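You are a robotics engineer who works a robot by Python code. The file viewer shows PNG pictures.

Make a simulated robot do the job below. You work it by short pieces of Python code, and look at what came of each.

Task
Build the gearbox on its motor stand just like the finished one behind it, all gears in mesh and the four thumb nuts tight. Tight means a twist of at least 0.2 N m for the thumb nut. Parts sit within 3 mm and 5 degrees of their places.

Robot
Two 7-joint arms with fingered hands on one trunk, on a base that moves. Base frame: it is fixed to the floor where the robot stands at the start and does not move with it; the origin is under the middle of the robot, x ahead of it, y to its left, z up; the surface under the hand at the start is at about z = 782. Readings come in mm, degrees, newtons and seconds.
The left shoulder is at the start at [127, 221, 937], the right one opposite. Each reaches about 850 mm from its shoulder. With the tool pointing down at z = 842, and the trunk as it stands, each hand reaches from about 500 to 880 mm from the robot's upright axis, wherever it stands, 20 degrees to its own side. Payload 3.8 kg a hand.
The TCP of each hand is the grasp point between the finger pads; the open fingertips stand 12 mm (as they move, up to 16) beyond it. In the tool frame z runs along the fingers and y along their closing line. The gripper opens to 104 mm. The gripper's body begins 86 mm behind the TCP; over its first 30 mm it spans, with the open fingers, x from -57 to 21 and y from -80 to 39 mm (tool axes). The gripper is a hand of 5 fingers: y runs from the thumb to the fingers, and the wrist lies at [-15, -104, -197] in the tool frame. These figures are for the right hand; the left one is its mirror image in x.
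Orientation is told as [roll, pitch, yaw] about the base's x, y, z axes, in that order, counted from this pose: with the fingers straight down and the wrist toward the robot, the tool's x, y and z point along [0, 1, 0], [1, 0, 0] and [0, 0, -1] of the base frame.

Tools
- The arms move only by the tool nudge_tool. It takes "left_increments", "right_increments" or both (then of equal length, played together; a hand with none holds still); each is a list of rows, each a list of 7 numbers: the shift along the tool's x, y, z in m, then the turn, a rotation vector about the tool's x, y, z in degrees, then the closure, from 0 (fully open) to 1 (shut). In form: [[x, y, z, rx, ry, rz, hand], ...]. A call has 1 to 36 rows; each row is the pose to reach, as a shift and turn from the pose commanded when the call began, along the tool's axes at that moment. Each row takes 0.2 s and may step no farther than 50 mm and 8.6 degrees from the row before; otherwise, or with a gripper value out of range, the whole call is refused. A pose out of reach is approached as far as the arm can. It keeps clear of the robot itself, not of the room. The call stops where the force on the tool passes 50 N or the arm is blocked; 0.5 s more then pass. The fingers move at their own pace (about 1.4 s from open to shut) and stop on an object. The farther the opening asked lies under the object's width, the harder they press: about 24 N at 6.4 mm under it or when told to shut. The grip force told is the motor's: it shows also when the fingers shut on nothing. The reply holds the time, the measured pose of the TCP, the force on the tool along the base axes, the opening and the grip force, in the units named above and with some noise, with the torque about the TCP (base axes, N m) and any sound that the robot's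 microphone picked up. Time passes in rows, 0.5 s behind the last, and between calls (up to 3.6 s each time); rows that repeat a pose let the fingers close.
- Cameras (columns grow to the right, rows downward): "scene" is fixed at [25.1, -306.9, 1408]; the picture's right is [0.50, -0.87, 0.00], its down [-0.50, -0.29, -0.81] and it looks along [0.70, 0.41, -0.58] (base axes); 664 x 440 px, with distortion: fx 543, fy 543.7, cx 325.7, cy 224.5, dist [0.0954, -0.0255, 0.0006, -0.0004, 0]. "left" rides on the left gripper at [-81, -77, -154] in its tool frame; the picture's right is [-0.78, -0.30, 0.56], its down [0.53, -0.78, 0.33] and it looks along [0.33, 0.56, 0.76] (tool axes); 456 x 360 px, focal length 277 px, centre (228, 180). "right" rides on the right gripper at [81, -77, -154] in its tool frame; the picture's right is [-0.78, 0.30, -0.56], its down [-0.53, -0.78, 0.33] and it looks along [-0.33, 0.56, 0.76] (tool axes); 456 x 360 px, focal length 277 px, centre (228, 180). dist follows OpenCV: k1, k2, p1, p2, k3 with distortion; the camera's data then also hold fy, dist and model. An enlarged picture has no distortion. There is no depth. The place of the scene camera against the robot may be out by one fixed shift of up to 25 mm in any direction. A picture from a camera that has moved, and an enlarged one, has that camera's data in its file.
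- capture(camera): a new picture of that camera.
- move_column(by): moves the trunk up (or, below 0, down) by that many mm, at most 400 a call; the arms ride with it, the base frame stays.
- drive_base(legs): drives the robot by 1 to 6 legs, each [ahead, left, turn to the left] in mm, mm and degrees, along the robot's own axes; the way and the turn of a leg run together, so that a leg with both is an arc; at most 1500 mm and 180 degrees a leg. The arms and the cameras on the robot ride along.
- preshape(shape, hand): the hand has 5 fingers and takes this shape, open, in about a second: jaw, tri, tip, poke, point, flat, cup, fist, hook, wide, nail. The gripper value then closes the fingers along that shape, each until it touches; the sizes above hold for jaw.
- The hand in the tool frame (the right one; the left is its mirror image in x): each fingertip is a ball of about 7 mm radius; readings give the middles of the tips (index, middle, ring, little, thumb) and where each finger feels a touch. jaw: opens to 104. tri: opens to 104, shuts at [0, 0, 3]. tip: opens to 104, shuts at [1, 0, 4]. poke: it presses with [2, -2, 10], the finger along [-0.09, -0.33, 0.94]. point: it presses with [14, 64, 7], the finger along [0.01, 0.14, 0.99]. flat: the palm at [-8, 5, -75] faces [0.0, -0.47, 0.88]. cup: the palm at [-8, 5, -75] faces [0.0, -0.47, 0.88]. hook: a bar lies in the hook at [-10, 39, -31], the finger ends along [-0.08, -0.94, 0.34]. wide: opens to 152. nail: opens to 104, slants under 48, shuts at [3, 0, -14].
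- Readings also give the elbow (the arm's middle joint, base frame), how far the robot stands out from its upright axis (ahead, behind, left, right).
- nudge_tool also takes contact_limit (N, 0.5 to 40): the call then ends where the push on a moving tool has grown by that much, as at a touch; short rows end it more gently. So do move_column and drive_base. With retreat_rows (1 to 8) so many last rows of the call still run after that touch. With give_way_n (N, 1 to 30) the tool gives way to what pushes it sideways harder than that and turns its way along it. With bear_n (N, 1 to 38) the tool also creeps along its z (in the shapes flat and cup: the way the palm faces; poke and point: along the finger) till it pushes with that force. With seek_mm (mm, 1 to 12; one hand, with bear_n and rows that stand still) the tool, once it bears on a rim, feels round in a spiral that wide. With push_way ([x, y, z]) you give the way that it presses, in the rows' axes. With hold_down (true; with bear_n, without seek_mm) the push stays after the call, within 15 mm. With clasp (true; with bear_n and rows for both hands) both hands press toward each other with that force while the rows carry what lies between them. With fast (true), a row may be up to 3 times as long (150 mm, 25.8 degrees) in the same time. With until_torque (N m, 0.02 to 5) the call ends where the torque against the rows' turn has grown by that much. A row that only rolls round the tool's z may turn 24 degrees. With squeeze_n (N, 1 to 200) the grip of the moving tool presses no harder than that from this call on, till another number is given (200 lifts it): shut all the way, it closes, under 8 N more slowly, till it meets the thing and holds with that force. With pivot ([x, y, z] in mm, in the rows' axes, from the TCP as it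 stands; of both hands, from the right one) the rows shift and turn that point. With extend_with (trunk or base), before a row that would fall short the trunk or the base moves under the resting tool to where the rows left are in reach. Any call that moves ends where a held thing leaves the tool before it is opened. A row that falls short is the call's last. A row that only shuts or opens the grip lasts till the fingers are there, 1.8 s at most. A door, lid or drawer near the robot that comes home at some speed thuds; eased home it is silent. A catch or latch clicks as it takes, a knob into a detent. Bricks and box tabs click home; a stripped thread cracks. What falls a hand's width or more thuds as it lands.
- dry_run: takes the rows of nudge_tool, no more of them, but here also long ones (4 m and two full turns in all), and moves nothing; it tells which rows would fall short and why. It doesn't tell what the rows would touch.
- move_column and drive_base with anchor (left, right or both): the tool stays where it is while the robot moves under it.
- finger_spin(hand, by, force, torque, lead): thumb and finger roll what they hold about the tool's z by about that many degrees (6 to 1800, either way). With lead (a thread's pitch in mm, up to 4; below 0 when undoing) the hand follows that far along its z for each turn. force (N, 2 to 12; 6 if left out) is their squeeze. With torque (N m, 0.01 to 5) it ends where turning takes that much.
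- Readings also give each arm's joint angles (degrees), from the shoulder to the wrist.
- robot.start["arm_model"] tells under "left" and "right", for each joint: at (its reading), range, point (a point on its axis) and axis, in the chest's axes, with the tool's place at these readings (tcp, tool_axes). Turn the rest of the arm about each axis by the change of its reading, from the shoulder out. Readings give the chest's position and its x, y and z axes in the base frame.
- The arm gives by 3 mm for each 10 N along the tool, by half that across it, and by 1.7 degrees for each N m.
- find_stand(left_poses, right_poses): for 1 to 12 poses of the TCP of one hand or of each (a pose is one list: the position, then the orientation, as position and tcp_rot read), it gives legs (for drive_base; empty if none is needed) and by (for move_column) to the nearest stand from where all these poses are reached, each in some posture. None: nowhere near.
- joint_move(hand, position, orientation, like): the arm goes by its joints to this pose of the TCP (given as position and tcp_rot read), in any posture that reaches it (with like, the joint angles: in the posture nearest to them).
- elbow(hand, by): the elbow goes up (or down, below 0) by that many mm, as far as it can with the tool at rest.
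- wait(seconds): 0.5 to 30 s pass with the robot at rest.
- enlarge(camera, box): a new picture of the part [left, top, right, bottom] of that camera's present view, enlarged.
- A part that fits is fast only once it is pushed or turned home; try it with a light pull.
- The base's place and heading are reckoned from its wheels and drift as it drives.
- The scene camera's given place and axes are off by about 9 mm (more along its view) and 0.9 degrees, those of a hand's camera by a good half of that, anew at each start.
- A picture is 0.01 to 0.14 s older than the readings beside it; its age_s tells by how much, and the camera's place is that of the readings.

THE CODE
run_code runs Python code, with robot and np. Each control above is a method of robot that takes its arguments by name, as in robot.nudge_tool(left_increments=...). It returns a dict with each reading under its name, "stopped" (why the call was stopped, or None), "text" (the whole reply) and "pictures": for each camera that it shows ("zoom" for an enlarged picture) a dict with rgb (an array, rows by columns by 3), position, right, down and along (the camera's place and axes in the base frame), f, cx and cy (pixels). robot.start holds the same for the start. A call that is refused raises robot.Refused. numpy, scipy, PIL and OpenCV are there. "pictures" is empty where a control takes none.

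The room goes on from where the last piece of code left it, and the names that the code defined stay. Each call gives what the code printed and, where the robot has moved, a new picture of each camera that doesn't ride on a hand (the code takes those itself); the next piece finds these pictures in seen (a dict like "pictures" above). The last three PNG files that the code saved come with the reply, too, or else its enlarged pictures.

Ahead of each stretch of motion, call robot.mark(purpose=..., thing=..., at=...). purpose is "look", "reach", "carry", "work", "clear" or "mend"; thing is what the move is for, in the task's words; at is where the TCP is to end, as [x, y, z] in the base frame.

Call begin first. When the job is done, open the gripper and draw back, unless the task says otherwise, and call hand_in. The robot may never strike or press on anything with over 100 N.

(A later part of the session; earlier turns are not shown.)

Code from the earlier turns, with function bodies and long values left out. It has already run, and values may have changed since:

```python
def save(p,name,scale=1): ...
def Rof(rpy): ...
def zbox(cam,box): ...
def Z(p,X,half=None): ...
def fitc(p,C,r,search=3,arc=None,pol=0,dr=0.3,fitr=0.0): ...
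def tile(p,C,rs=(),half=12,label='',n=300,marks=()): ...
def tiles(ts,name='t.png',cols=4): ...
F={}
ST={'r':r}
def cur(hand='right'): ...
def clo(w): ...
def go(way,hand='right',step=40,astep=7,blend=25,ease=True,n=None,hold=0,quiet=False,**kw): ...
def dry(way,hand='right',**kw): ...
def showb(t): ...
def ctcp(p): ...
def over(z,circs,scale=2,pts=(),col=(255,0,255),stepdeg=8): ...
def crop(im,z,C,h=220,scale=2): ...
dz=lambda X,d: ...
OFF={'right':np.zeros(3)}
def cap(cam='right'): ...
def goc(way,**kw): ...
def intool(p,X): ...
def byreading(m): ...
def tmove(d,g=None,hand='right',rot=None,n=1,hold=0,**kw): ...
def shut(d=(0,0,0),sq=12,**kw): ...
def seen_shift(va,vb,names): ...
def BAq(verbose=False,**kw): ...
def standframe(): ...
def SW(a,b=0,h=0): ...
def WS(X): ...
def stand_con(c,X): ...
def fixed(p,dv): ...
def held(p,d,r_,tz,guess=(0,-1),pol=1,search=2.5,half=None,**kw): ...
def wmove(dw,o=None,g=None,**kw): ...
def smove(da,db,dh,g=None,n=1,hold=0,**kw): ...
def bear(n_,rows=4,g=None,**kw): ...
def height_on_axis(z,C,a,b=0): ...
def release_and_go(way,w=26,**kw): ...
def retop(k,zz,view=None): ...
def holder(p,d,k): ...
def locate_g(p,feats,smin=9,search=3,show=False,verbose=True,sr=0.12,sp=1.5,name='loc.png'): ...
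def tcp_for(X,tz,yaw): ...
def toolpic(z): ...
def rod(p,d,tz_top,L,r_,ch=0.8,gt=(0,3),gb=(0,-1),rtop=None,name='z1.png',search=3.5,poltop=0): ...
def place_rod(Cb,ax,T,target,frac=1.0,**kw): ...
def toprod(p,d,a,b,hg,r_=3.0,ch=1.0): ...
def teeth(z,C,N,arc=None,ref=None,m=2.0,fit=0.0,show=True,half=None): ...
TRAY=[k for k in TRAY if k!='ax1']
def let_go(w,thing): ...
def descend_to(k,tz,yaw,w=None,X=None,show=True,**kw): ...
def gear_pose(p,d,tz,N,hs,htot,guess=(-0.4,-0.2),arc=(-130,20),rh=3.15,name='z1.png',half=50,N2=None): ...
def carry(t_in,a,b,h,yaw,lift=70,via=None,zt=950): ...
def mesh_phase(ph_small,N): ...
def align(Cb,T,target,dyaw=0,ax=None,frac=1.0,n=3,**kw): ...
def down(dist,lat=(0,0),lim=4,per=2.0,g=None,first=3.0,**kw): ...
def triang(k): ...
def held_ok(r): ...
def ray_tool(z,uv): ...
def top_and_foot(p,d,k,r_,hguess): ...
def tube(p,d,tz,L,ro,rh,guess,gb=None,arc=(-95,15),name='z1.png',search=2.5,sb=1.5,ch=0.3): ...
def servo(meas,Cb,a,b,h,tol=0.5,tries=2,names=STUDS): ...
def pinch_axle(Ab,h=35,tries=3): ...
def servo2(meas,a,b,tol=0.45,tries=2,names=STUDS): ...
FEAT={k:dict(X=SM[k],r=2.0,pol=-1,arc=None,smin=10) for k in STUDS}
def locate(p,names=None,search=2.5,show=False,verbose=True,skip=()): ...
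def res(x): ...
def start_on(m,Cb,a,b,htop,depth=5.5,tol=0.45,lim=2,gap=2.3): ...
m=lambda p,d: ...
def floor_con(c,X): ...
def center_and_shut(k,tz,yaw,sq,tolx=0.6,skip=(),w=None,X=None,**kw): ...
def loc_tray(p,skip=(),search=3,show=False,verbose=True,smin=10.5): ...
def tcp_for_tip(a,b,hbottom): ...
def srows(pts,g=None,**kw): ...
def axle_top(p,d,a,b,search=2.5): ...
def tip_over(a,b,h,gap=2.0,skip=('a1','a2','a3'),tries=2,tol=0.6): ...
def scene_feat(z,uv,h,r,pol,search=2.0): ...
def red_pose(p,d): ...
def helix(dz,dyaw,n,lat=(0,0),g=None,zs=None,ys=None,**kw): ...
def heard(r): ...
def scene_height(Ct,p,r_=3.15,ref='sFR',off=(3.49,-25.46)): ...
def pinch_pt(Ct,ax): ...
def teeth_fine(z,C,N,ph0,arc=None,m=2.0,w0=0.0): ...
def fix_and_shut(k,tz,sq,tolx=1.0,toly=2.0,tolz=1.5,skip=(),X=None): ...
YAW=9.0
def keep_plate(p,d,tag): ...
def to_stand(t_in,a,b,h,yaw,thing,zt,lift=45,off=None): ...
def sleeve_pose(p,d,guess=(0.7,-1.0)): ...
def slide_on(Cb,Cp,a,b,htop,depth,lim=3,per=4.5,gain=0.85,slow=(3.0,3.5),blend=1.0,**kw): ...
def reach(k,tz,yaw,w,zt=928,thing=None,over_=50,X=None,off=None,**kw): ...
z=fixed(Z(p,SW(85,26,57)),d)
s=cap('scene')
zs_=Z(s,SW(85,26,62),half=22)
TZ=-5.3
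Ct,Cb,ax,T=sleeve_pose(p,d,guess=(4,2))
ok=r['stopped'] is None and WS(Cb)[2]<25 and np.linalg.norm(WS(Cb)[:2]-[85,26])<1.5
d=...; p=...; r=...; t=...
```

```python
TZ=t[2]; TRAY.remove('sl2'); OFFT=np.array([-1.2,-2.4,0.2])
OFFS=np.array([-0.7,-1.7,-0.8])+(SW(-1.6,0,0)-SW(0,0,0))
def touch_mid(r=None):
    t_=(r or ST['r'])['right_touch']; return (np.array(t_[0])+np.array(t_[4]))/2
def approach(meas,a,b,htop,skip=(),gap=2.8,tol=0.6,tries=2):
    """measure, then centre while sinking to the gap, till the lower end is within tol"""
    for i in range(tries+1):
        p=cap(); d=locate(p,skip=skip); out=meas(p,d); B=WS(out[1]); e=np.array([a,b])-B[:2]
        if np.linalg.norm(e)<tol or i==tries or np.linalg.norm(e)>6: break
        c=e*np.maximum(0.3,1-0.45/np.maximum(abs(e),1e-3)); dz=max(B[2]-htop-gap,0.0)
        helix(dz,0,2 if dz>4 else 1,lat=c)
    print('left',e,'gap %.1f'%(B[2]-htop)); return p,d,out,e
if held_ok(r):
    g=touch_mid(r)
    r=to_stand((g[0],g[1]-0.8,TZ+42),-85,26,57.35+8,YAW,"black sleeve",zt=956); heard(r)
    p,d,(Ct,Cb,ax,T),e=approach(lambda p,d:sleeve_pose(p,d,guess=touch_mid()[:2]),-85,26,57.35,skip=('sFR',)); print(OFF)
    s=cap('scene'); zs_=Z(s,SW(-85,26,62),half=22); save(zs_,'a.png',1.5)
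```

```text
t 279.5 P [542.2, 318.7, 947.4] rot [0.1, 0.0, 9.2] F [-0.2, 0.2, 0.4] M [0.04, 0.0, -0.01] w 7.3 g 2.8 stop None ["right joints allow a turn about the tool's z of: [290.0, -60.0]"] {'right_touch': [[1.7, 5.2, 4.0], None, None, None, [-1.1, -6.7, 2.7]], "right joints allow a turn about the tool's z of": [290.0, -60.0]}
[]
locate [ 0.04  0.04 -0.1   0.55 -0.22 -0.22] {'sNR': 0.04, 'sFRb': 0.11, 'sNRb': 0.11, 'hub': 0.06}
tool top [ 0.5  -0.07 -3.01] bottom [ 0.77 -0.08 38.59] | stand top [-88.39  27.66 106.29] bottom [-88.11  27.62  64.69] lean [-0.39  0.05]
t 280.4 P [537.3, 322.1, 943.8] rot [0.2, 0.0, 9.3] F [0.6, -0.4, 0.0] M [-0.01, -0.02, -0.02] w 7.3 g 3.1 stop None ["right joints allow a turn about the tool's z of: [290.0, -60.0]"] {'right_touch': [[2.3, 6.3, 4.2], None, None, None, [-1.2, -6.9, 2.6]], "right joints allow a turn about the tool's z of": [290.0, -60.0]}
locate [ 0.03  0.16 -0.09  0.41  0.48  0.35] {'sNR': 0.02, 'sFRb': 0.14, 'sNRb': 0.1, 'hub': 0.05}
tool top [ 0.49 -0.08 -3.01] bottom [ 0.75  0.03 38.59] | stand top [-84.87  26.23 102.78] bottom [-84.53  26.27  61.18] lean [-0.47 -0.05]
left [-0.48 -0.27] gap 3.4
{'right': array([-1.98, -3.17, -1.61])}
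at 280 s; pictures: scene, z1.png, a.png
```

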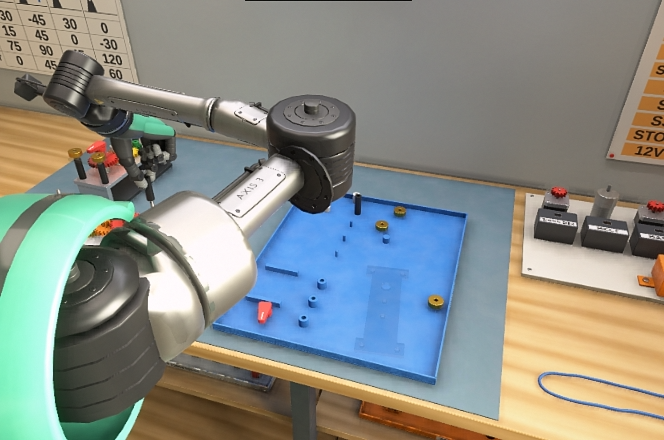

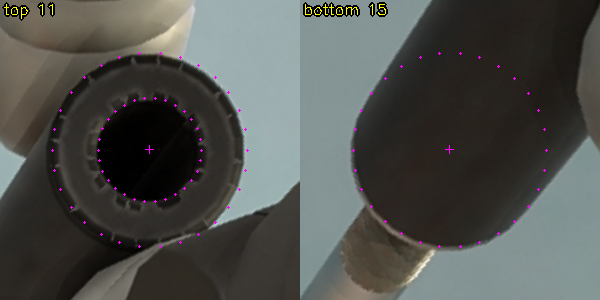

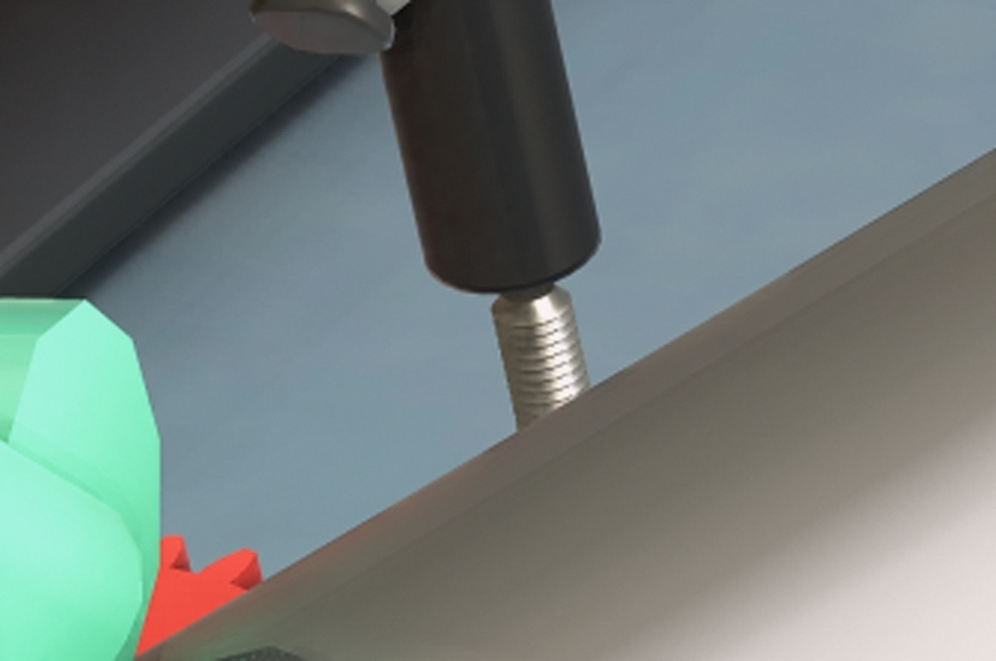

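```python
r=slide_on(Cb,Ct-ax*(3.5-TZ),-85,26,57.35,40,gain=0.3,blend=0.7); heard(r)
p=cap(); d=locate(p,skip=('sFR','sFRb')); Ct,Cb,ax,T=sleeve_pose(p,d,guess=touch_mid()[:2])
ok=r['stopped'] is None and WS(Cb)[2]<25 and np.linalg.norm(WS(Cb)[:2]-[-85,26])<1.5
if ok:
    r=let_go(26,"black sleeve"); heard(r); FEAT.pop('sFRb')
    p=cap(); save(zbox('right',[140,180,300,320]),'a.png',1.5)
    r=reach('sl1',-3,YAW,26,thing="black sleeve"); heard(r)
    r,p,d,t=fix_and_shut('sl1',-3,3,tolx=1.0,toly=1.5,tolz=2.2); print(OFF)
```

```text
t 282.0 P [538.2, 323.1, 940.2] rot [0.2, 0.0, 9.3] F [0.9, 1.2, 3.0] M [-0.04, 0.03, 0.0] w 5.8 g 3.3 stop stopped in row 6 (right hand): the force on the tool changed by as much as was asked; the commanded pose now lies on the row's line, as far along as the tool got ["right joints allow a turn about the tool's z of: [290.0, -60.0]", "stopped in row 6 (right hand): the force on the tool changed by as much as was asked; the commanded pose now lies on the row's line, as far along as the tool got"] {'right_touch': [[1.9, 6.6, 4.3], None, None, None, [0.2, -6.8, 3.8]], "right joints allow a turn about the tool's z of": [290.0, -60.0]}
['stopped in row 6 (right hand): the force on the tool changed by as much as was asked; the ']
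locate [ 0.08  0.02 -0.03  0.41  0.66  0.72] {'sNR': 0.01, 'sNRb': 0.1, 'hub': 0.02}
tool top [ 0.78  1.1  -3.01] bottom [ 0.3  -0.86 38.6 ] | stand top [-83.89  27.72  98.75] bottom [-84.03  25.66  57.15] lean [0.19 2.84]
at 282 s; pictures: scene, z1.png
```

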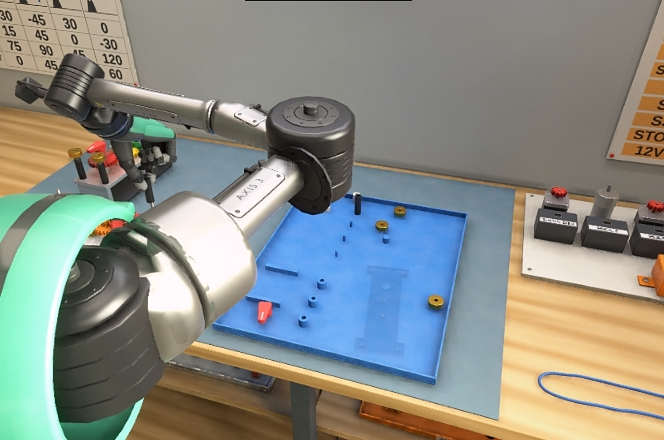

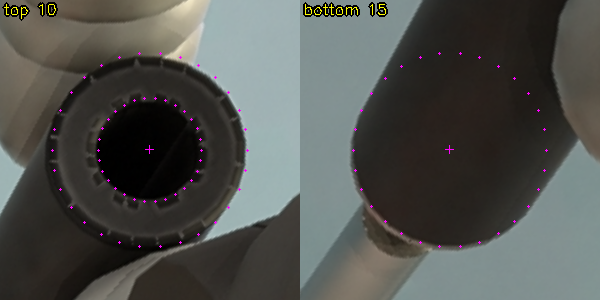

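```python
robot.mark(purpose="mend",thing="black sleeve",at=(cur()[0]+SW(-1,-0.5,-40)-SW(0,0,0)).tolist())
r=srows([(0,0,2.0),(-0.8,-0.3,3.2)]); TZ=-3.2
p,d,(Ct,Cb,ax,T),e=approach(lambda p,d:sleeve_pose(p,d,guess=touch_mid()[:2]),-85.2,26,57.35,skip=('sFR',),gap=1.0,tol=0.5)
if np.linalg.norm(e)<0.6:
    r=slide_on(Cb,Ct-ax*(3.5-TZ),-85.2,26,57.35,40,gain=0.0,blend=0.7); heard(r)
    p=cap(); d=locate(p,skip=('sFR','sFRb')); Ct,Cb,ax,T=sleeve_pose(p,d,guess=touch_mid()[:2])
```

```text
t 282.8 P [537.4, 322.2, 941.7] rot [0.2, 0.0, 9.3] F [1.0, 0.3, 0.0] M [0.0, -0.03, 0.0] w 5.8 g 3.0 stop None ["right joints allow a turn about the tool's z of: [290.0, -60.0]"] {'right_touch': [[2.6, 5.8, 4.1], None, None, None, [0.4, -6.0, 4.0]], "right joints allow a turn about the tool's z of": [290.0, -60.0]}
locate [ 0.04  0.06 -0.06  0.87  0.95 -0.87] {'sNR': 0.03, 'sFRb': 0.05, 'sNRb': 0.15, 'hub': 0.04}
tool top [ 1.1   0.18 -3.2 ] bottom [ 1.16 -0.76 38.4 ] | stand top [-84.74  26.28 101.46] bottom [-84.47  25.21  59.85] lean [-0.38  1.48]
t 283.0 P [537.6, 322.3, 941.8] rot [0.2, 0.0, 9.3] F [-0.3, -0.2, -0.2] M [0.0, 0.0, 0.01] w 5.8 g 3.1 stop None ["right joints allow a turn about the tool's z of: [290.0, -60.0]"] {'right_touch': [[2.8, 6.6, 4.5], None, None, None, [-0.4, -6.6, 4.6]], "right joints allow a turn about the tool's z of": [290.0, -60.0]}
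locate [ 0.05  0.07 -0.02  0.91  1.07 -1.17] {'sNR': 0.03, 'sFRb': 0.03, 'sNRb': 0.15, 'hub': 0.02}
tool top [ 1.06  0.21 -3.2 ] bottom [ 1.17 -0.77 38.4 ] | stand top [-84.73  26.26 101.68] bottom [-84.38  25.2   60.08] lean [-0.48  1.45]
t 283.4 P [538.7, 322.5, 941.0] rot [0.2, 0.0, 9.3] F [0.1, -0.1, -1.1] M [0.06, 0.0, -0.02] w 5.9 g 3.1 stop None ["right joints allow a turn about the tool's z of: [290.0, -60.0]"] {'right_touch': [[1.4, 6.1, 3.6], None, None, None, [0.0, -6.3, 3.5]], "right joints allow a turn about the tool's z of": [290.0, -60.0]}
locate [ 0.09  0.12 -0.05  0.53 -0.37 -0.44] {'sNR': 0.02, 'sFRb': 0.09, 'sNRb': 0.16, 'hub': 0.05}
tool top [ 0.8   0.41 -3.2 ] bottom [ 0.66 -1.08 38.4 ] | stand top [-84.83  26.76 100.01] bottom [-84.67  25.16  58.41] lean [-0.22  2.2 ]
left [-0.53  0.85] gap 0.7
at 283 s; pictures: scene, z1.png
```

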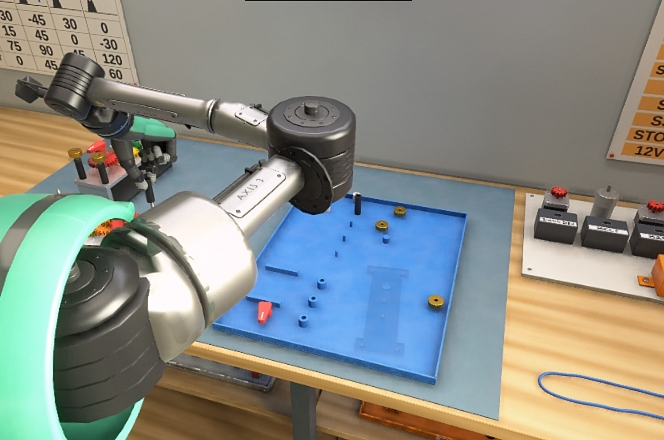

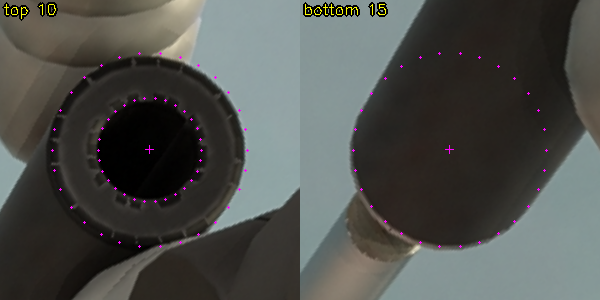

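```python
s=cap('scene'); zs_=Z(s,SW(-85,26,62),half=22); save(zs_,'a.png',1.5)
z=fixed(Z(p,SW(-85,26,57)),d); save(over(z,[(SW(-85,26,57.35),3),(SW(-85,26,45),3),(Cb+0.4*ax,6.45)],scale=2),'b.png')
print(ST['r']['right_fingertips'],ST['r']['right_touch'])
```

```text
[[1.7, 10.5, 4.8], [-8.1, -4.4, -53.4], [-24.7, -6.1, -60.4], [-35.7, -6.6, -66.3], [0.4, -12.7, 3.2]] [[1.4, 6.1, 3.6], None, None, None, [0.0, -6.3, 3.5]]
at 283 s; pictures: a.png, b.png
```

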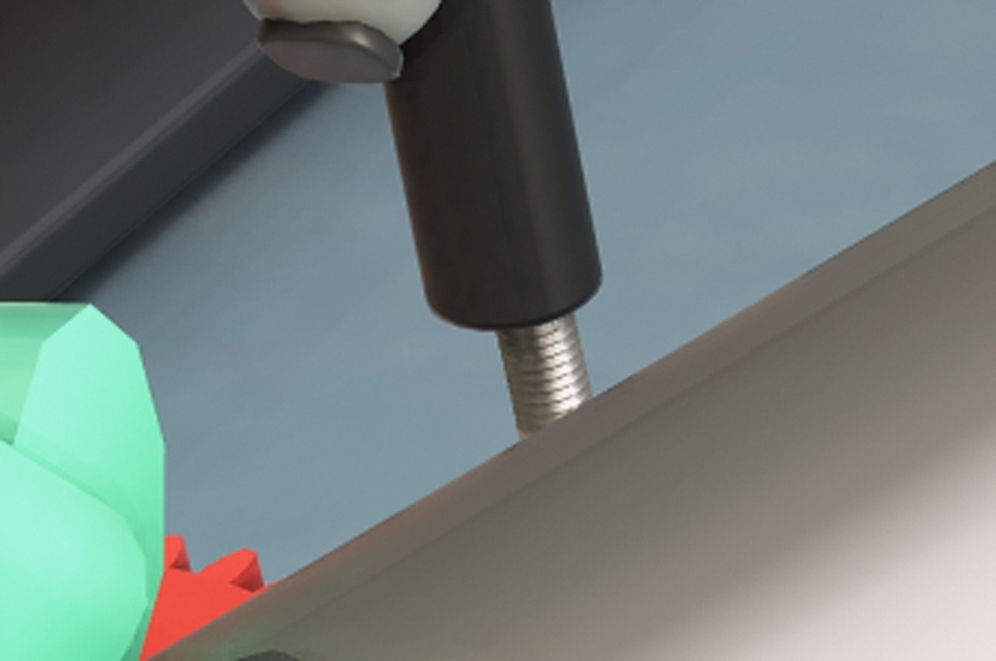

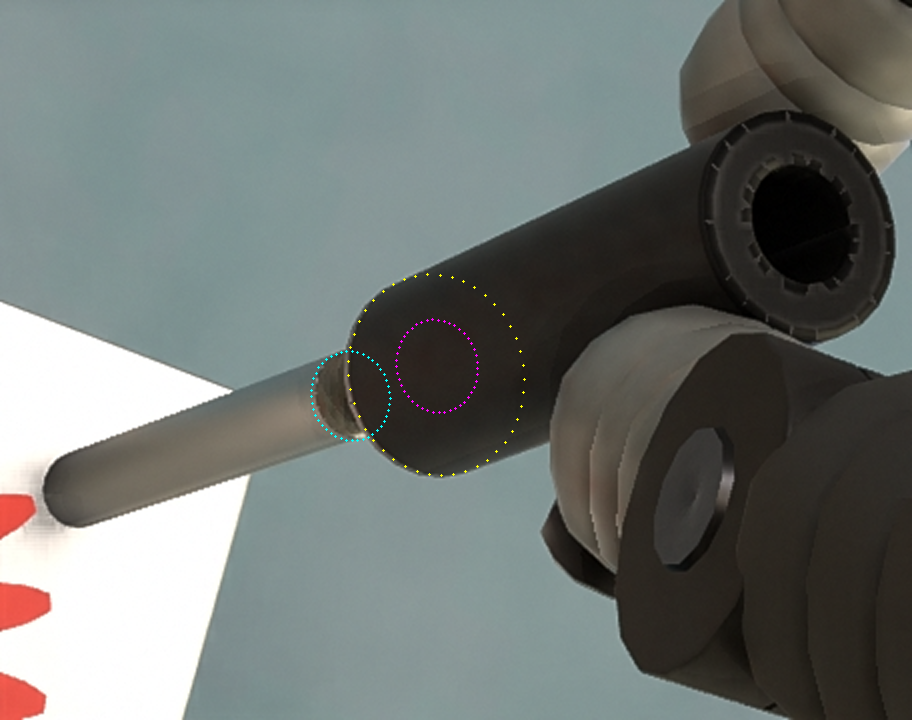

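```python
r=srows([(-0.4,0.35,1.6)])
p=cap(); d=locate(p,skip=('sFR',)); Ct,Cb,ax,T=sleeve_pose(p,d,guess=touch_mid()[:2]); e=np.array([-85.1,26])-WS(Cb)[:2]; print(e)
s=cap('scene'); zs_=Z(s,SW(-85,26,62),half=22); save(zs_,'a.png',1.5)
```

```text
t 284.0 P [540.1, 321.1, 940.9] rot [0.2, 0.0, 9.3] F [-0.3, -0.3, 0.4] M [0.0, 0.02, 0.0] w 6.3 g 2.8 stop None ["right joints allow a turn about the tool's z of: [290.0, -60.0]"] {'right_touch': [[0.4, 5.9, 3.5], None, None, None, [-1.5, -5.8, 2.7]], "right joints allow a turn about the tool's z of": [290.0, -60.0]}
locate [ 0.02  0.05 -0.06  0.22  1.05  0.16] {'sNR': 0.02, 'sFRb': 0.08, 'sNRb': 0.11, 'hub': 0.04}
tool top [ 0.58  0.48 -3.2 ] bottom [ 0.24 -1.33 38.4 ] | stand top [-86.31  27.42 100.68] bottom [-86.32  25.5   59.08] lean [0.01 2.64]
[1.22 0.51]
at 284 s; pictures: scene, z1.png, a.png
```

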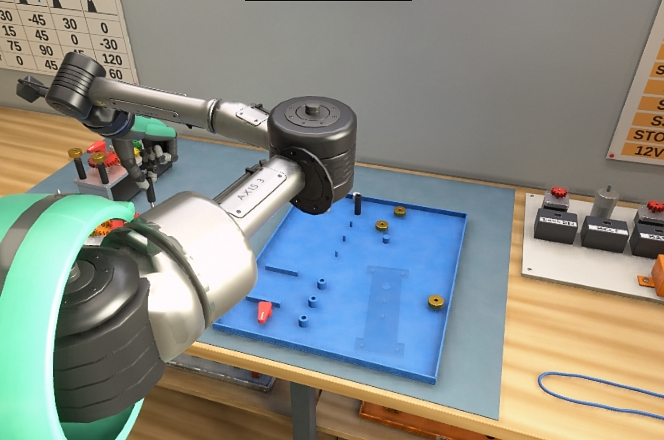

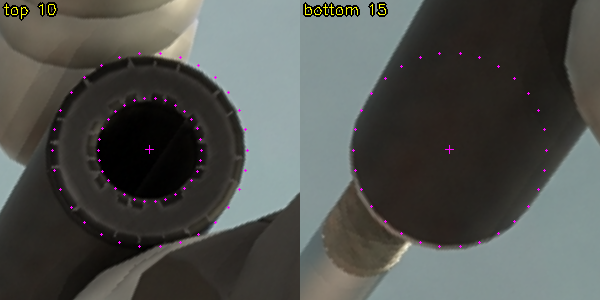

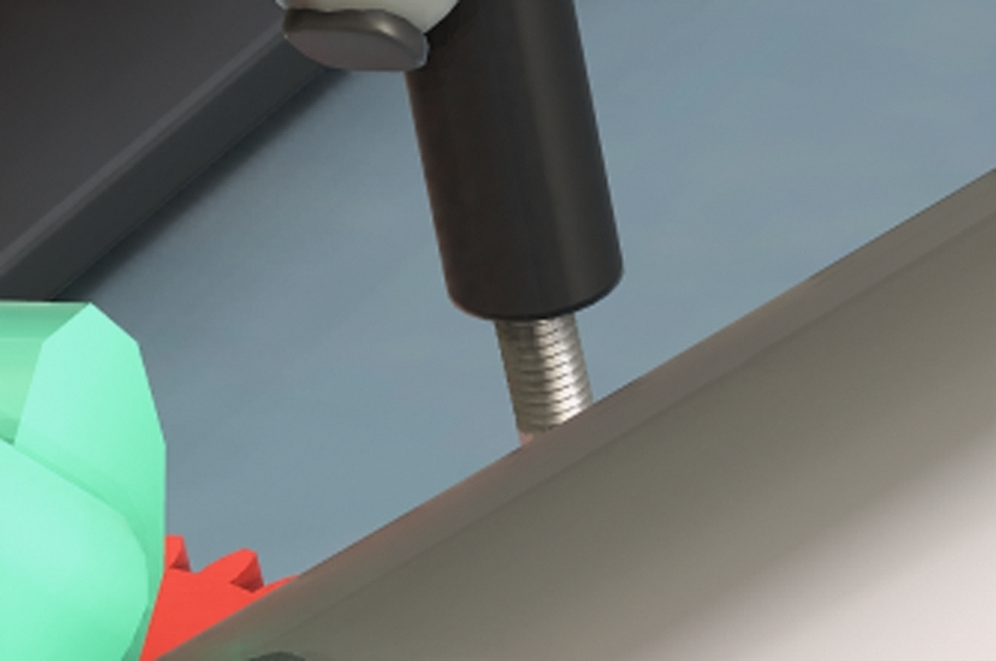

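```python
robot.mark(purpose="carry",thing="black sleeve",at=(cur()[0]+SW(0,-0.6,-41)-SW(0,0,0)).tolist())
pts=[(0.1,0.3,-0.6),(0.1,0.3,-1.6),(0.1,0.3,-3),(0.1,0.3,-4.6),(0.1,0.1,-7),(0.1,-0.3,-11),(0.1,-0.8,-15.5)]+[(0.1,-1.0,-z_) for z_ in (20,24.5,29,33.5,38,41)]
r=srows(pts,contact_limit=3); heard(r)
p=cap(); d=locate(p,skip=('sFR','sFRb')); Ct,Cb,ax,T=sleeve_pose(p,d,guess=touch_mid()[:2])
ok=r['stopped'] is None and WS(Cb)[2]<25 and np.linalg.norm(WS(Cb)[:2]-[-85,26])<1.5
if ok:
    r=let_go(26,"black sleeve"); heard(r); FEAT.pop('sFRb')
    p=cap(); save(zbox('right',[140,180,300,320]),'a.png',1.5)
    r=reach('sl1',-3,YAW,26,thing="black sleeve"); heard(r)
    r,p,d,t=fix_and_shut('sl1',-3,3,tolx=1.0,toly=1.5,tolz=2.2); print(OFF)
```

```text
t 286.2 P [537.6, 322.1, 927.8] rot [0.2, 0.0, 9.3] F [0.2, -0.6, -0.4] M [0.02, 0.0, 0.0] w 6.6 g 3.1 stop stopped in row 9 (right hand): the force on the tool changed by as much as was asked; the commanded pose now lies on the row's line, as far along as the tool got ["right joints allow a turn about the tool's z of: [280.0, -60.0]", "stopped in row 9 (right hand): the force on the tool changed by as much as was asked; the commanded pose now lies on the row's line, as far along as the tool got"] {'right_touch': [[1.1, 6.1, 4.0], None, None, None, [-0.5, -5.5, 2.9]], "right joints allow a turn about the tool's z of": [280.0, -60.0]}
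['stopped in row 9 (right hand): the force on the tool changed by as much as was asked; the ']
locate [ 0.03  0.02 -0.06  0.76  1.03 -0.45] {'sNR': 0.02, 'sNRb': 0.06, 'hub': 0.03}
tool top [ 0.29  0.24 -3.2 ] bottom [ 1.24  0.01 38.4 ] | stand top [-86.24  25.85  86.89] bottom [-85.17  25.7   45.29] lean [-1.48  0.2 ]
at 286 s; pictures: scene, z1.png
```

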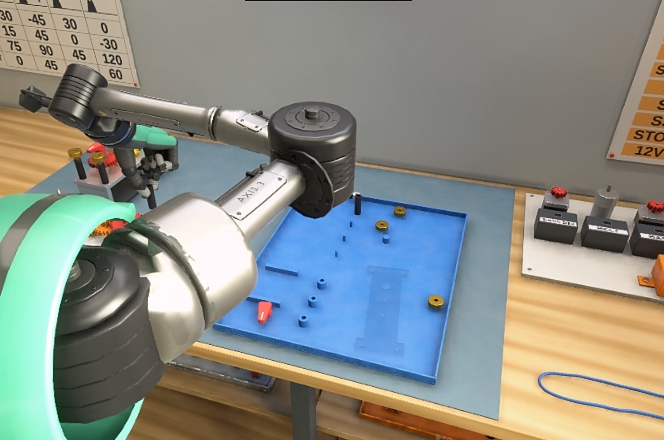

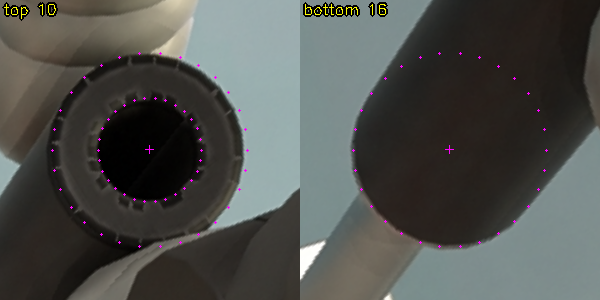

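```python
pts=[(0.5,0.1,0),(0.5,0.1,-1.5),(0.5,0.1,-3.5)]+[(0.5,0.1,-z_) for z_ in (7,11.5,16,20.5,25,28)]
r=srows(pts,contact_limit=3); heard(r)
p=cap(); d=locate(p,skip=('sFR','sFRb')); Ct,Cb,ax,T=sleeve_pose(p,d,guess=touch_mid()[:2])
ok=r['stopped'] is None and WS(Cb)[2]<25 and np.linalg.norm(WS(Cb)[:2]-[-85,26])<1.5
if ok:
    r=let_go(26,"black sleeve"); heard(r); FEAT.pop('sFRb')
    p=cap(); save(zbox('right',[140,180,300,320]),'a.png',1.5)
    r=reach('sl1',-3,YAW,26,thing="black sleeve"); heard(r)
    r,p,d,t=fix_and_shut('sl1',-3,3,tolx=1.0,toly=1.5,tolz=2.2); print(OFF)
```

```text
t 288.6 P [538.9, 321.4, 900.6] rot [0.2, 0.0, 9.3] F [0.2, -0.2, -0.2] M [0.0, 0.0, 0.02] w 6.6 g 2.9 stop None ["right joints allow a turn about the tool's z of: [280.0, -60.0]"] {'right_touch': [[0.9, 5.9, 4.1], None, None, None, [-1.0, -6.3, 3.1]], "right joints allow a turn about the tool's z of": [280.0, -60.0]}
[]
locate [ 0.03  0.04 -0.02  0.4  -0.18  0.28] {'sNR': 0.01, 'sNRb': 0.06, 'hub': 0.01}
tool top [-2.46  1.13 -3.21] bottom [ 1.18 -0.54 38.41] | stand top [-89.18  27.13  58.73] bottom [-85.26  25.83  17.12] lean [-5.39  1.8 ]
t 290.1 P [539.0, 321.3, 900.8] rot [0.2, 0.0, 9.3] F [-0.2, 0.2, -0.1] M [0.01, 0.0, 0.0] w 25.9 g 0.0 stop None ["right joints allow a turn about the tool's z of: [280.0, -60.0]"] {'right_mean force': [-0.02, 0.09, -0.16], "right joints allow a turn about the tool's z of": [280.0, -60.0]}
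['right_mean force: [-0.02, 0.09, -0.16]']
t 293.2 P [829.8, 77.7, 825.7] rot [-0.1, -0.2, 8.8] F [0.7, 0.5, -0.4] M [0.02, 0.0, -0.02] w 25.5 g 0.0 stop None ["right joints allow a turn about the tool's z of: [60.0, -10.0]"] {"right joints allow a turn about the tool's z of": [60.0, -10.0]}
reached - aimed [ 0.04 -3.16  0.12]
[]
locate [ 0.   -0.01  0.09  0.29 -1.37 -1.23] {'nutA': 0.1, 'nutC': 0.01, 'spS1': 0.04, 'spT1': 0.05}
sl1 in tool [ 1.66 -0.1  -2.53]
t 293.7 P [830.2, 81.1, 824.6] rot [-0.1, -0.3, 8.8] F [-0.5, 0.4, 0.0] M [0.03, -0.02, -0.01] w 25.5 g 0.2 stop None ["right joints allow a turn about the tool's z of: [60.0, -10.0]"] {"right joints allow a turn about the tool's z of": [60.0, -10.0]}
locate [-0.01 -0.04  0.01 -0.51  0.26  0.17] {'nutA': 0.07, 'nutC': 0.02, 'spS1': 0.06, 'spT1': 0.08}
sl1 in tool [ 0.63  0.17 -2.76]
t 295.0 P [830.5, 81.4, 824.9] rot [-0.1, -0.3, 8.8] F [-0.1, 0.2, 0.2] M [-0.01, 0.02, 0.0] w 8.9 g 2.9 stop None ["right joints allow a turn about the tool's z of: [60.0, -10.0]"] {'right_mean force': [-0.09, 0.07, 0.1], 'right_touch': [[1.3, 6.9, 3.8], None, None, None, [0.8, -4.5, 3.3]], "right joints allow a turn about the tool's z of": [60.0, -10.0]}
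{'right': array([-0.03, -1.9 , -1.03])}
at 295 s; pictures: scene, z1.png, a.png
```

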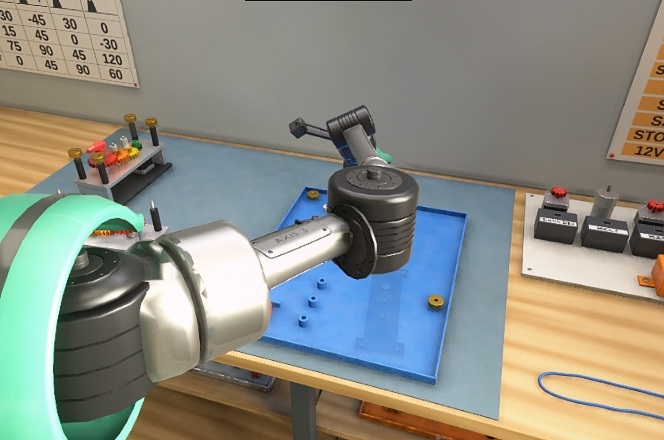

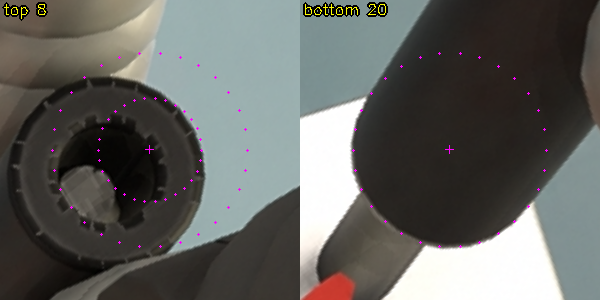

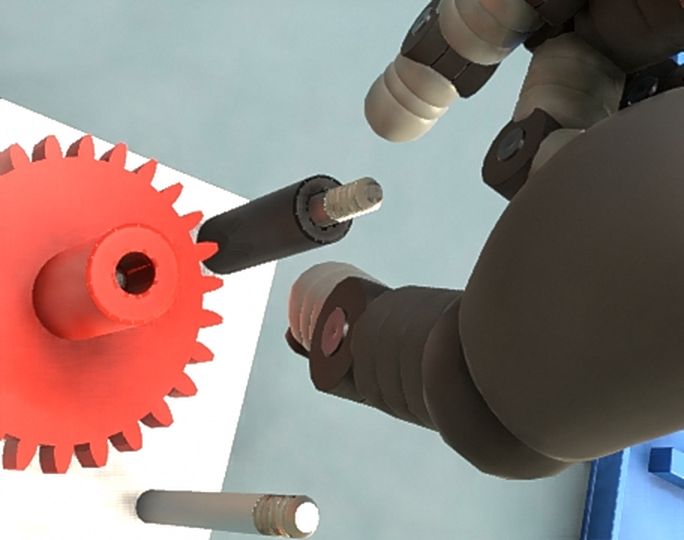

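```python
TZ=t[2]; TRAY.remove('sl1')
def approach(meas,a,b,htop,skip=(),gap=3.0,tol=0.5,tries=2,gain=1.0):
    """measure; shift sideways first, then sink straight, so that the joints end in the same state as when going on"""
    for i in range(tries+1):
        p=cap(); d=locate(p,skip=skip); out=meas(p,d); B=WS(out[1]); e=np.array([a,b])-B[:2]; dz=B[2]-htop-gap
        if np.linalg.norm(e)<tol or i==tries or np.linalg.norm(e)>6 or dz<1.5: break
        if np.linalg.norm(e)>1.5 and dz>6: dz=dz-3.2
        c=gain*e; srows([(c[0],c[1],-0.15*dz),(c[0],c[1],-0.65*dz),(c[0],c[1],-dz)])
    print('left',e,'gap %.1f'%(B[2]-htop)); return p,d,out,e
if held_ok(r):
    g=touch_mid(r)
    r=to_stand((g[0],g[1]-0.2,TZ+42),-85,-26,57.35+11,YAW,"black sleeve",zt=962,off=np.array([-1.2,-0.8,-0.3])); heard(r)
    p,d,(Ct,Cb,ax,T),e=approach(lambda p,d:sleeve_pose(p,d,guess=touch_mid()[:2]),-85,-26,57.35,skip=('sNR',)); print(OFF)
```

```text
t 298.5 P [486.7, 305.4, 954.3] rot [0.0, 0.2, 9.2] F [0.1, -0.3, -0.4] M [0.02, 0.02, 0.01] w 5.6 g 2.8 stop None ["right joints allow a turn about the tool's z of: [290.0, -70.0]"] {'right_touch': [[2.3, 7.4, 3.9], None, None, None, [0.8, -4.7, 4.4]], "right joints allow a turn about the tool's z of": [290.0, -70.0]}
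[]
locate [-0.02  0.04  0.07  0.59 -0.16 -0.22] {'sFR': 0.04, 'sNRb': 0.02, 'hub': 0.03}
tool top [ 1.87  1.6  -2.76] bottom [ 1.31 -0.93 38.86] | stand top [-84.   -26.35 112.5 ] bottom [-84.17 -29.23  70.9 ] lean [0.24 3.96]
t 299.5 P [490.0, 306.0, 948.2] rot [-0.1, 0.1, 9.1] F [0.0, 0.4, 1.5] M [-0.02, 0.02, 0.0] w 5.6 g 3.6 stop None ["right joints allow a turn about the tool's z of: [290.0, -70.0]"] {'right_touch': [[2.1, 6.8, 4.7], None, None, None, [0.1, -5.6, 4.6]], "right joints allow a turn about the tool's z of": [290.0, -70.0]}
locate [-0.03  0.06  0.06  0.85 -0.42 -0.63] {'sFR': 0.04, 'sNRb': 0.03, 'hub': 0.04}
tool top [ 1.89  1.59 -2.76] bottom [ 1.23 -0.9  38.86] | stand top [-84.86 -23.39 106.38] bottom [-85.18 -26.18  64.77] lean [0.45 3.84]
left [0.19 0.21] gap 7.0
{'right': array([-0.53, -2.69, -1.07])}
at 299 s; pictures: scene, z1.png
```

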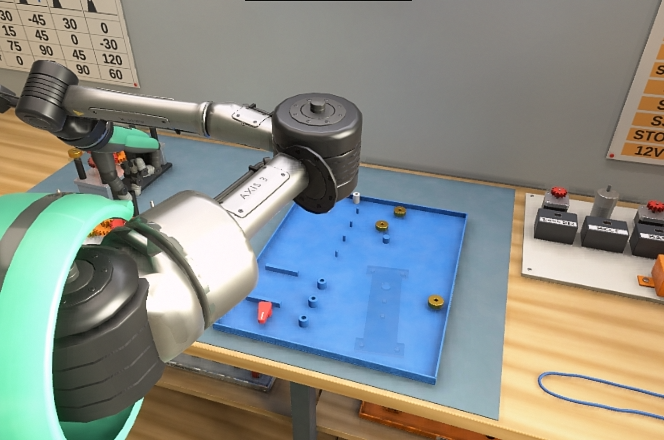

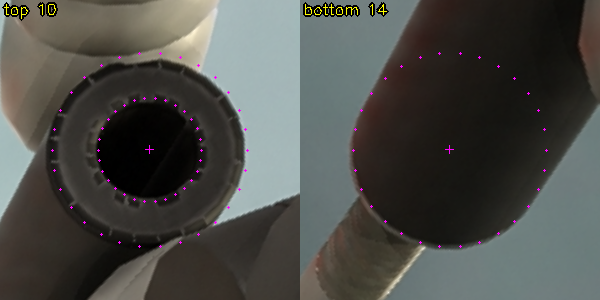

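```python
r=slide_on(Cb,Ct-ax*(3.5-TZ),-85,-26,57.35,41,gain=0.7,blend=0.9); heard(r)
p=cap(); d=locate(p,skip=('sNR','sNRb')); Ct,Cb,ax,T=sleeve_pose(p,d,guess=touch_mid()[:2])
ok=r['stopped'] is None and WS(Cb)[2]<25 and np.linalg.norm(WS(Cb)[:2]-[-85,-26])<1.5
print(ok)
for tz_,yw in ((-1,9),(-1,0),(-1,-10)):
    Tn=tcp_for(F['spT1'],tz_,yw)
    print(yw,Tn); 
```

```text
t 302.7 P [486.7, 305.9, 897.8] rot [0.0, 0.1, 9.1] F [-0.5, -1.2, 0.2] M [-0.01, 0.0, 0.01] w 4.2 g 3.5 stop None ["right joints allow a turn about the tool's z of: [280.0, -70.0]"] {'right_touch': [[1.9, 6.5, 4.4], None, None, None, [-0.3, -5.2, 4.1]], "right joints allow a turn about the tool's z of": [280.0, -70.0]}
[]
locate [-0.02  0.04  0.06  1.46 -0.43 -0.91] {'sFR': 0.03, 'hub': 0.03}
tool top [-1.45  2.07 -2.76] bottom [ 0.95  0.76 38.85] | stand top [-87.27 -25.52  57.08] bottom [-84.75 -26.78  15.48] lean [-3.46  1.73]
True
9 [866.53 105.15 805.22]
0 [866.46 105.05 805.22]
-10 [866.37 104.95 805.22]
at 303 s; pictures: scene, z1.png
```

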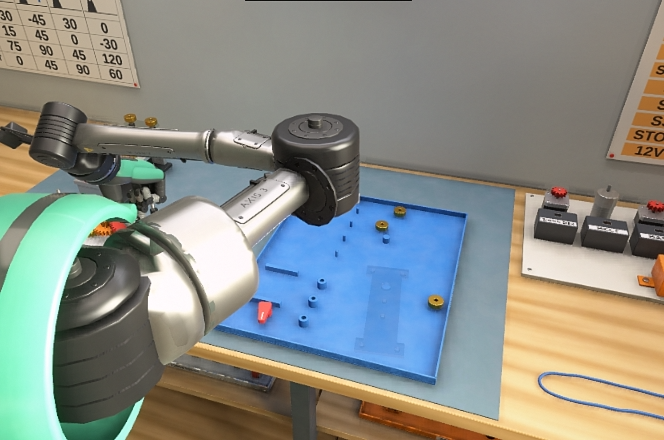

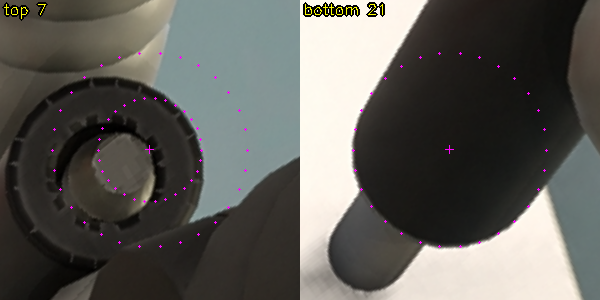

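```python
r=let_go(26,"black sleeve"); heard(r); FEAT.pop('sNRb')
p=cap(); save(zbox('right',[120,140,300,320]),'a.png',1.5)
Tn=tcp_for(F['spT1'],1,-10)+OFFT+[0,0,28]; P0=cur()[0]; mid=P0+(Tn-P0)*0.55; mid[2]=925
way=[([P0[0],P0[1],932],None),(mid,None),(Tn+[0,0,25],-10,clo(22)),(Tn,-10,clo(22))]
dry(way,blend=18)
```

```text
t 304.3 P [486.6, 306.3, 897.7] rot [0.0, 0.1, 9.1] F [-0.3, -0.5, 0.2] M [0.02, -0.01, 0.0] w 28.3 g 0.0 stop None ["right joints allow a turn about the tool's z of: [280.0, -70.0]"] {'right_mean force': [-0.03, -0.21, 0.04], "right joints allow a turn about the tool's z of": [280.0, -70.0]}
['right_mean force: [-0.03, -0.21, 0.04]']
every row is in reach
right fingertips at the last pose, as now bent (base frame): [[885.0, 99.0, 833.0], [860.0, 95.0, 885.0], [855.0, 80.0, 893.0], [852.0, 68.0, 899.0], [845.0, 106.0, 834.0]]
at 304 s; pictures: scene, a.png
```

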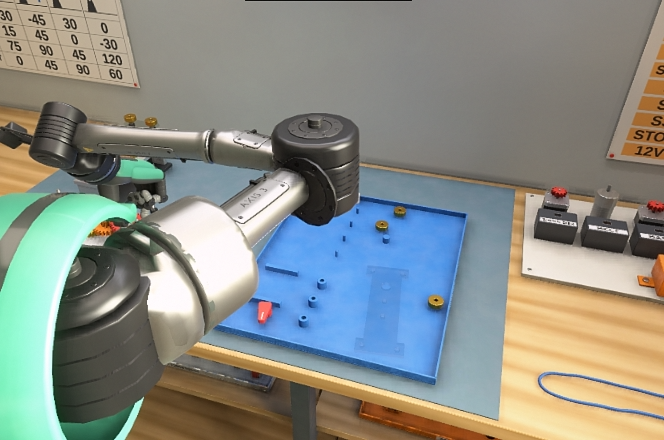

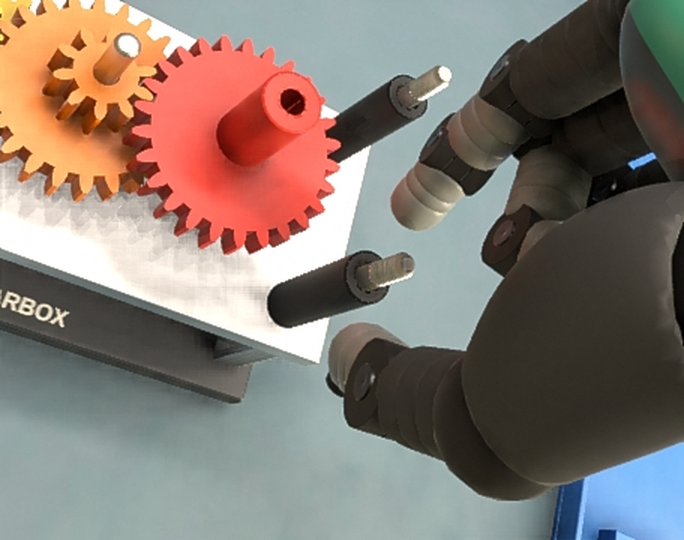

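```python
robot.mark(purpose="reach",thing="tall spacer",at=(Tn-[0,0,28]).tolist())
r=go(way,blend=18); heard(r)
p=cap(); d=loc_tray(p); q=fixed(p,d); print(intool(q,F['spT1']),OFF)
z=fixed(Z(p,F['spT1']+[8,0,-8],half=45),d); save(z,'a.png',2)
tiles([tile(z,np.r_[F['spT1'][:2],786.5],[7],half=40,n=600,label='floor'),tile(z,np.r_[F['spT1'][:2],799],[7,23],half=40,n=600,label='799')],'b.png')
```

```text
t 307.9 P [865.4, 104.0, 836.8] rot [-0.2, 0.0, -9.9] F [0.1, 0.5, 0.1] M [0.0, -0.01, 0.03] w 24.3 g 0.1 stop None ["right joints allow a turn about the tool's z of: [20.0, -20.0]"] {"right joints allow a turn about the tool's z of": [20.0, -20.0]}
[]
locate [-0.06 -0.01  0.04 -0.51  1.17 -0.17] {'nutA': 0.04, 'spS1': 0.01, 'spT1': 0.06}
[-0.55 -0.35 31.37] {'right': array([-1.08, -2.2 , -0.78])}
at 308 s; pictures: scene, a.png, b.png
```

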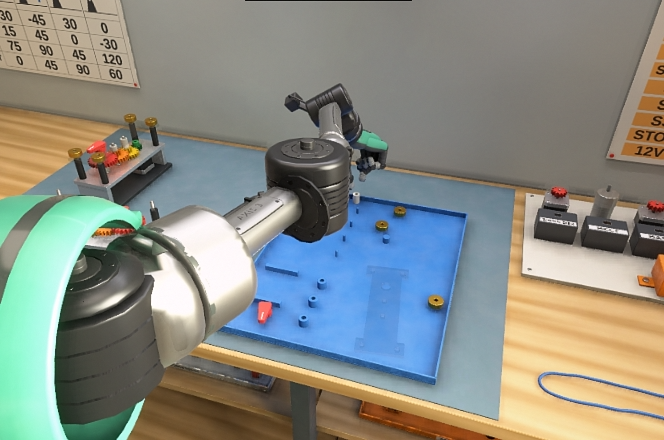

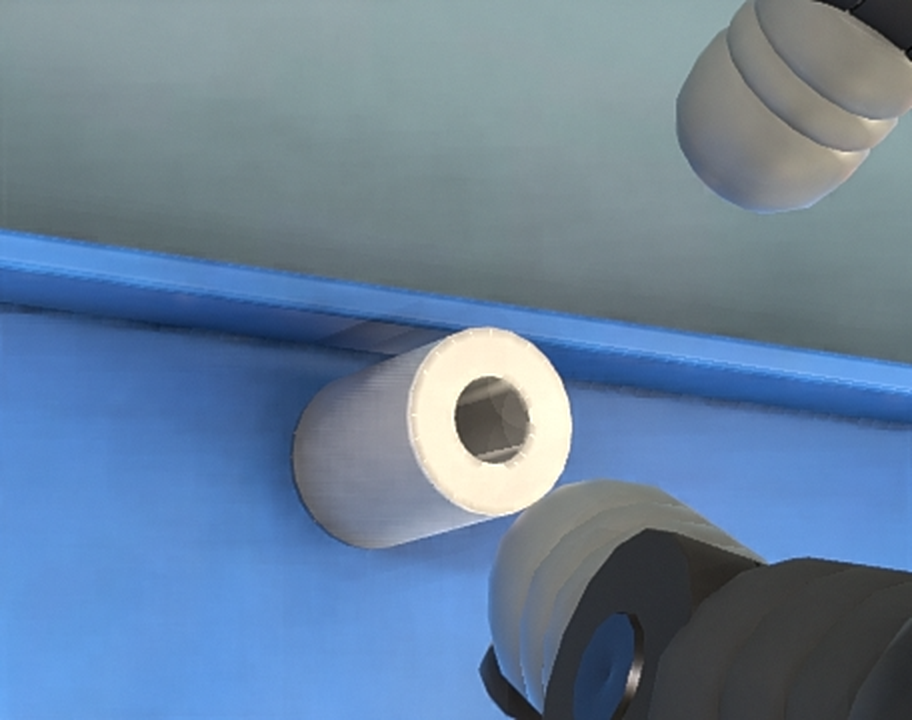

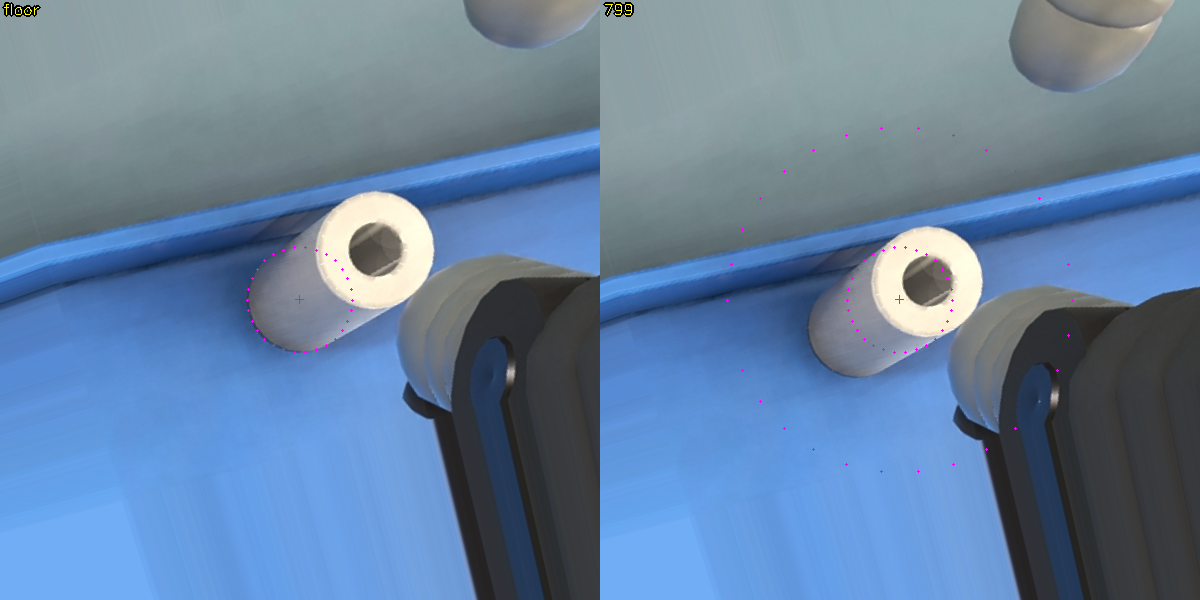

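```python
RS=[0,-2.5,7]; want=np.array([0.6,-1.0,2.2])
Tn=F['spT1']-Rof(RS)@want+OFF['right']
way=[(Tn+[0,0,7],RS),(Tn,RS)]; dry(way,step=12,blend=4)
r=go(way,step=12,blend=4); heard(r)
p=cap(); d=loc_tray(p); q=fixed(p,d); t=intool(q,F['spT1']); print(t,OFF, r['right_fingertips'])
save(zbox('right',[180,180,290,290]),'a.png',2)
```

```text
every row is in reach
right fingertips at the last pose, as now bent (base frame): [[884.0, 104.0, 805.0], [861.0, 92.0, 855.0], [860.0, 76.0, 863.0], [860.0, 65.0, 869.0], [846.0, 99.0, 804.0]]
t 309.2 P [865.4, 102.8, 809.3] rot [0.0, -2.6, 6.9] F [-0.3, -0.2, 0.0] M [0.01, -0.01, 0.0] w 24.3 g 0.1 stop None ["right joints allow a turn about the tool's z of: [40.0, -10.0]"] {"right joints allow a turn about the tool's z of": [40.0, -10.0]}
[]
locate [-0.02  0.03  0.05  1.1   0.15  0.14] {'nutA': 0.05, 'nutB': 0.0, 'spS1': 0.01, 'spT1': 0.04}
[ 0.17 -1.11  2.91] {'right': array([-1.47, -2.71,  0.13])} [[-0.6, 18.0, 4.2], [-8.9, -3.2, -46.8], [-24.8, -7.3, -55.0], [-36.3, -7.7, -61.7], [-0.3, -19.9, 3.3]]
at 309 s; pictures: scene, a.png
```

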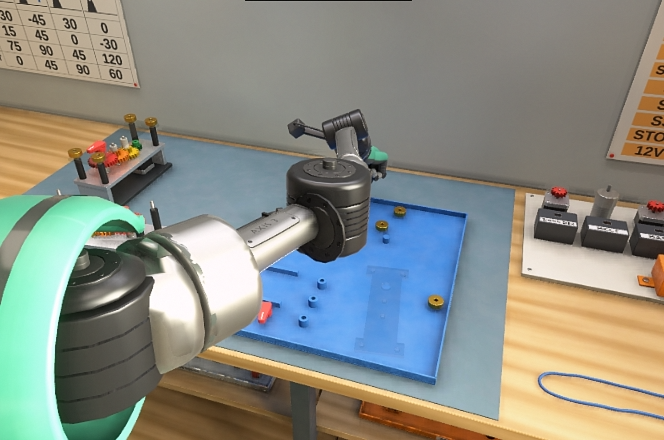

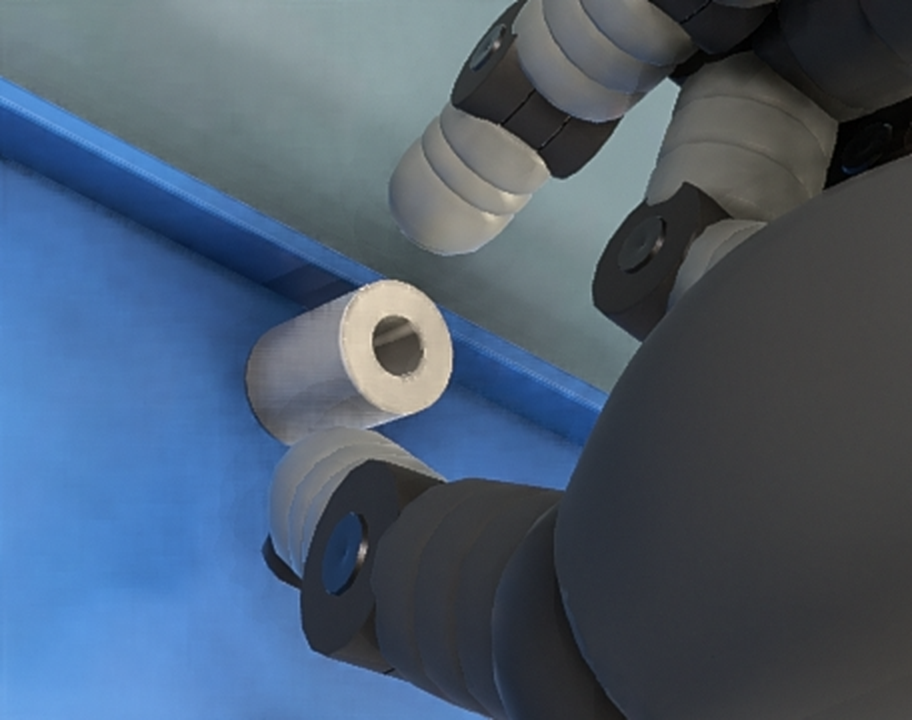

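```python
r=shut((0,0,0.9),sq=3); heard(r); print(r['right_fingertips'])
p=cap(); d=loc_tray(p,skip=('spT1',)); q=fixed(p,d); t=intool(q,F['spT1']); print(t)
z=fixed(Z(p,F['spT1']),d); C,rr,s=fitc(z,F['spT1'],3.15,search=2.5,pol=1); print(C-F['spT1'],s,intool(q,C))
save(zbox('right',[180,180,290,290]),'a.png',2)
```

```text
t 310.7 P [866.7, 101.4, 807.5] rot [0.0, -2.5, 6.8] F [0.0, -0.2, 0.2] M [-0.02, 0.01, 0.02] w 10.0 g 3.3 stop None ["right joints allow a turn about the tool's z of: [40.0, -10.0]"] {'right_touch': [[0.8, 5.0, 3.1], None, None, None, [-1.1, -7.8, 3.1]], "right joints allow a turn about the tool's z of": [40.0, -10.0]}
[]
[[1.5, 9.8, 3.8], [-8.7, -3.8, -51.0], [-25.2, -6.7, -59.6], [-35.9, -7.9, -64.0], [-0.1, -14.3, 2.8]]
locate [ 0.   -0.01  0.03 -0.24 -0.42 -0.19] {'nutA': 0.03, 'nutB': 0.0, 'spS1': 0.03}
[ 1.13 -1.55  1.65]
[0.6  0.02 0.  ] 14.503808 [ 1.07 -0.95  1.67]
at 311 s; pictures: scene, a.png
```

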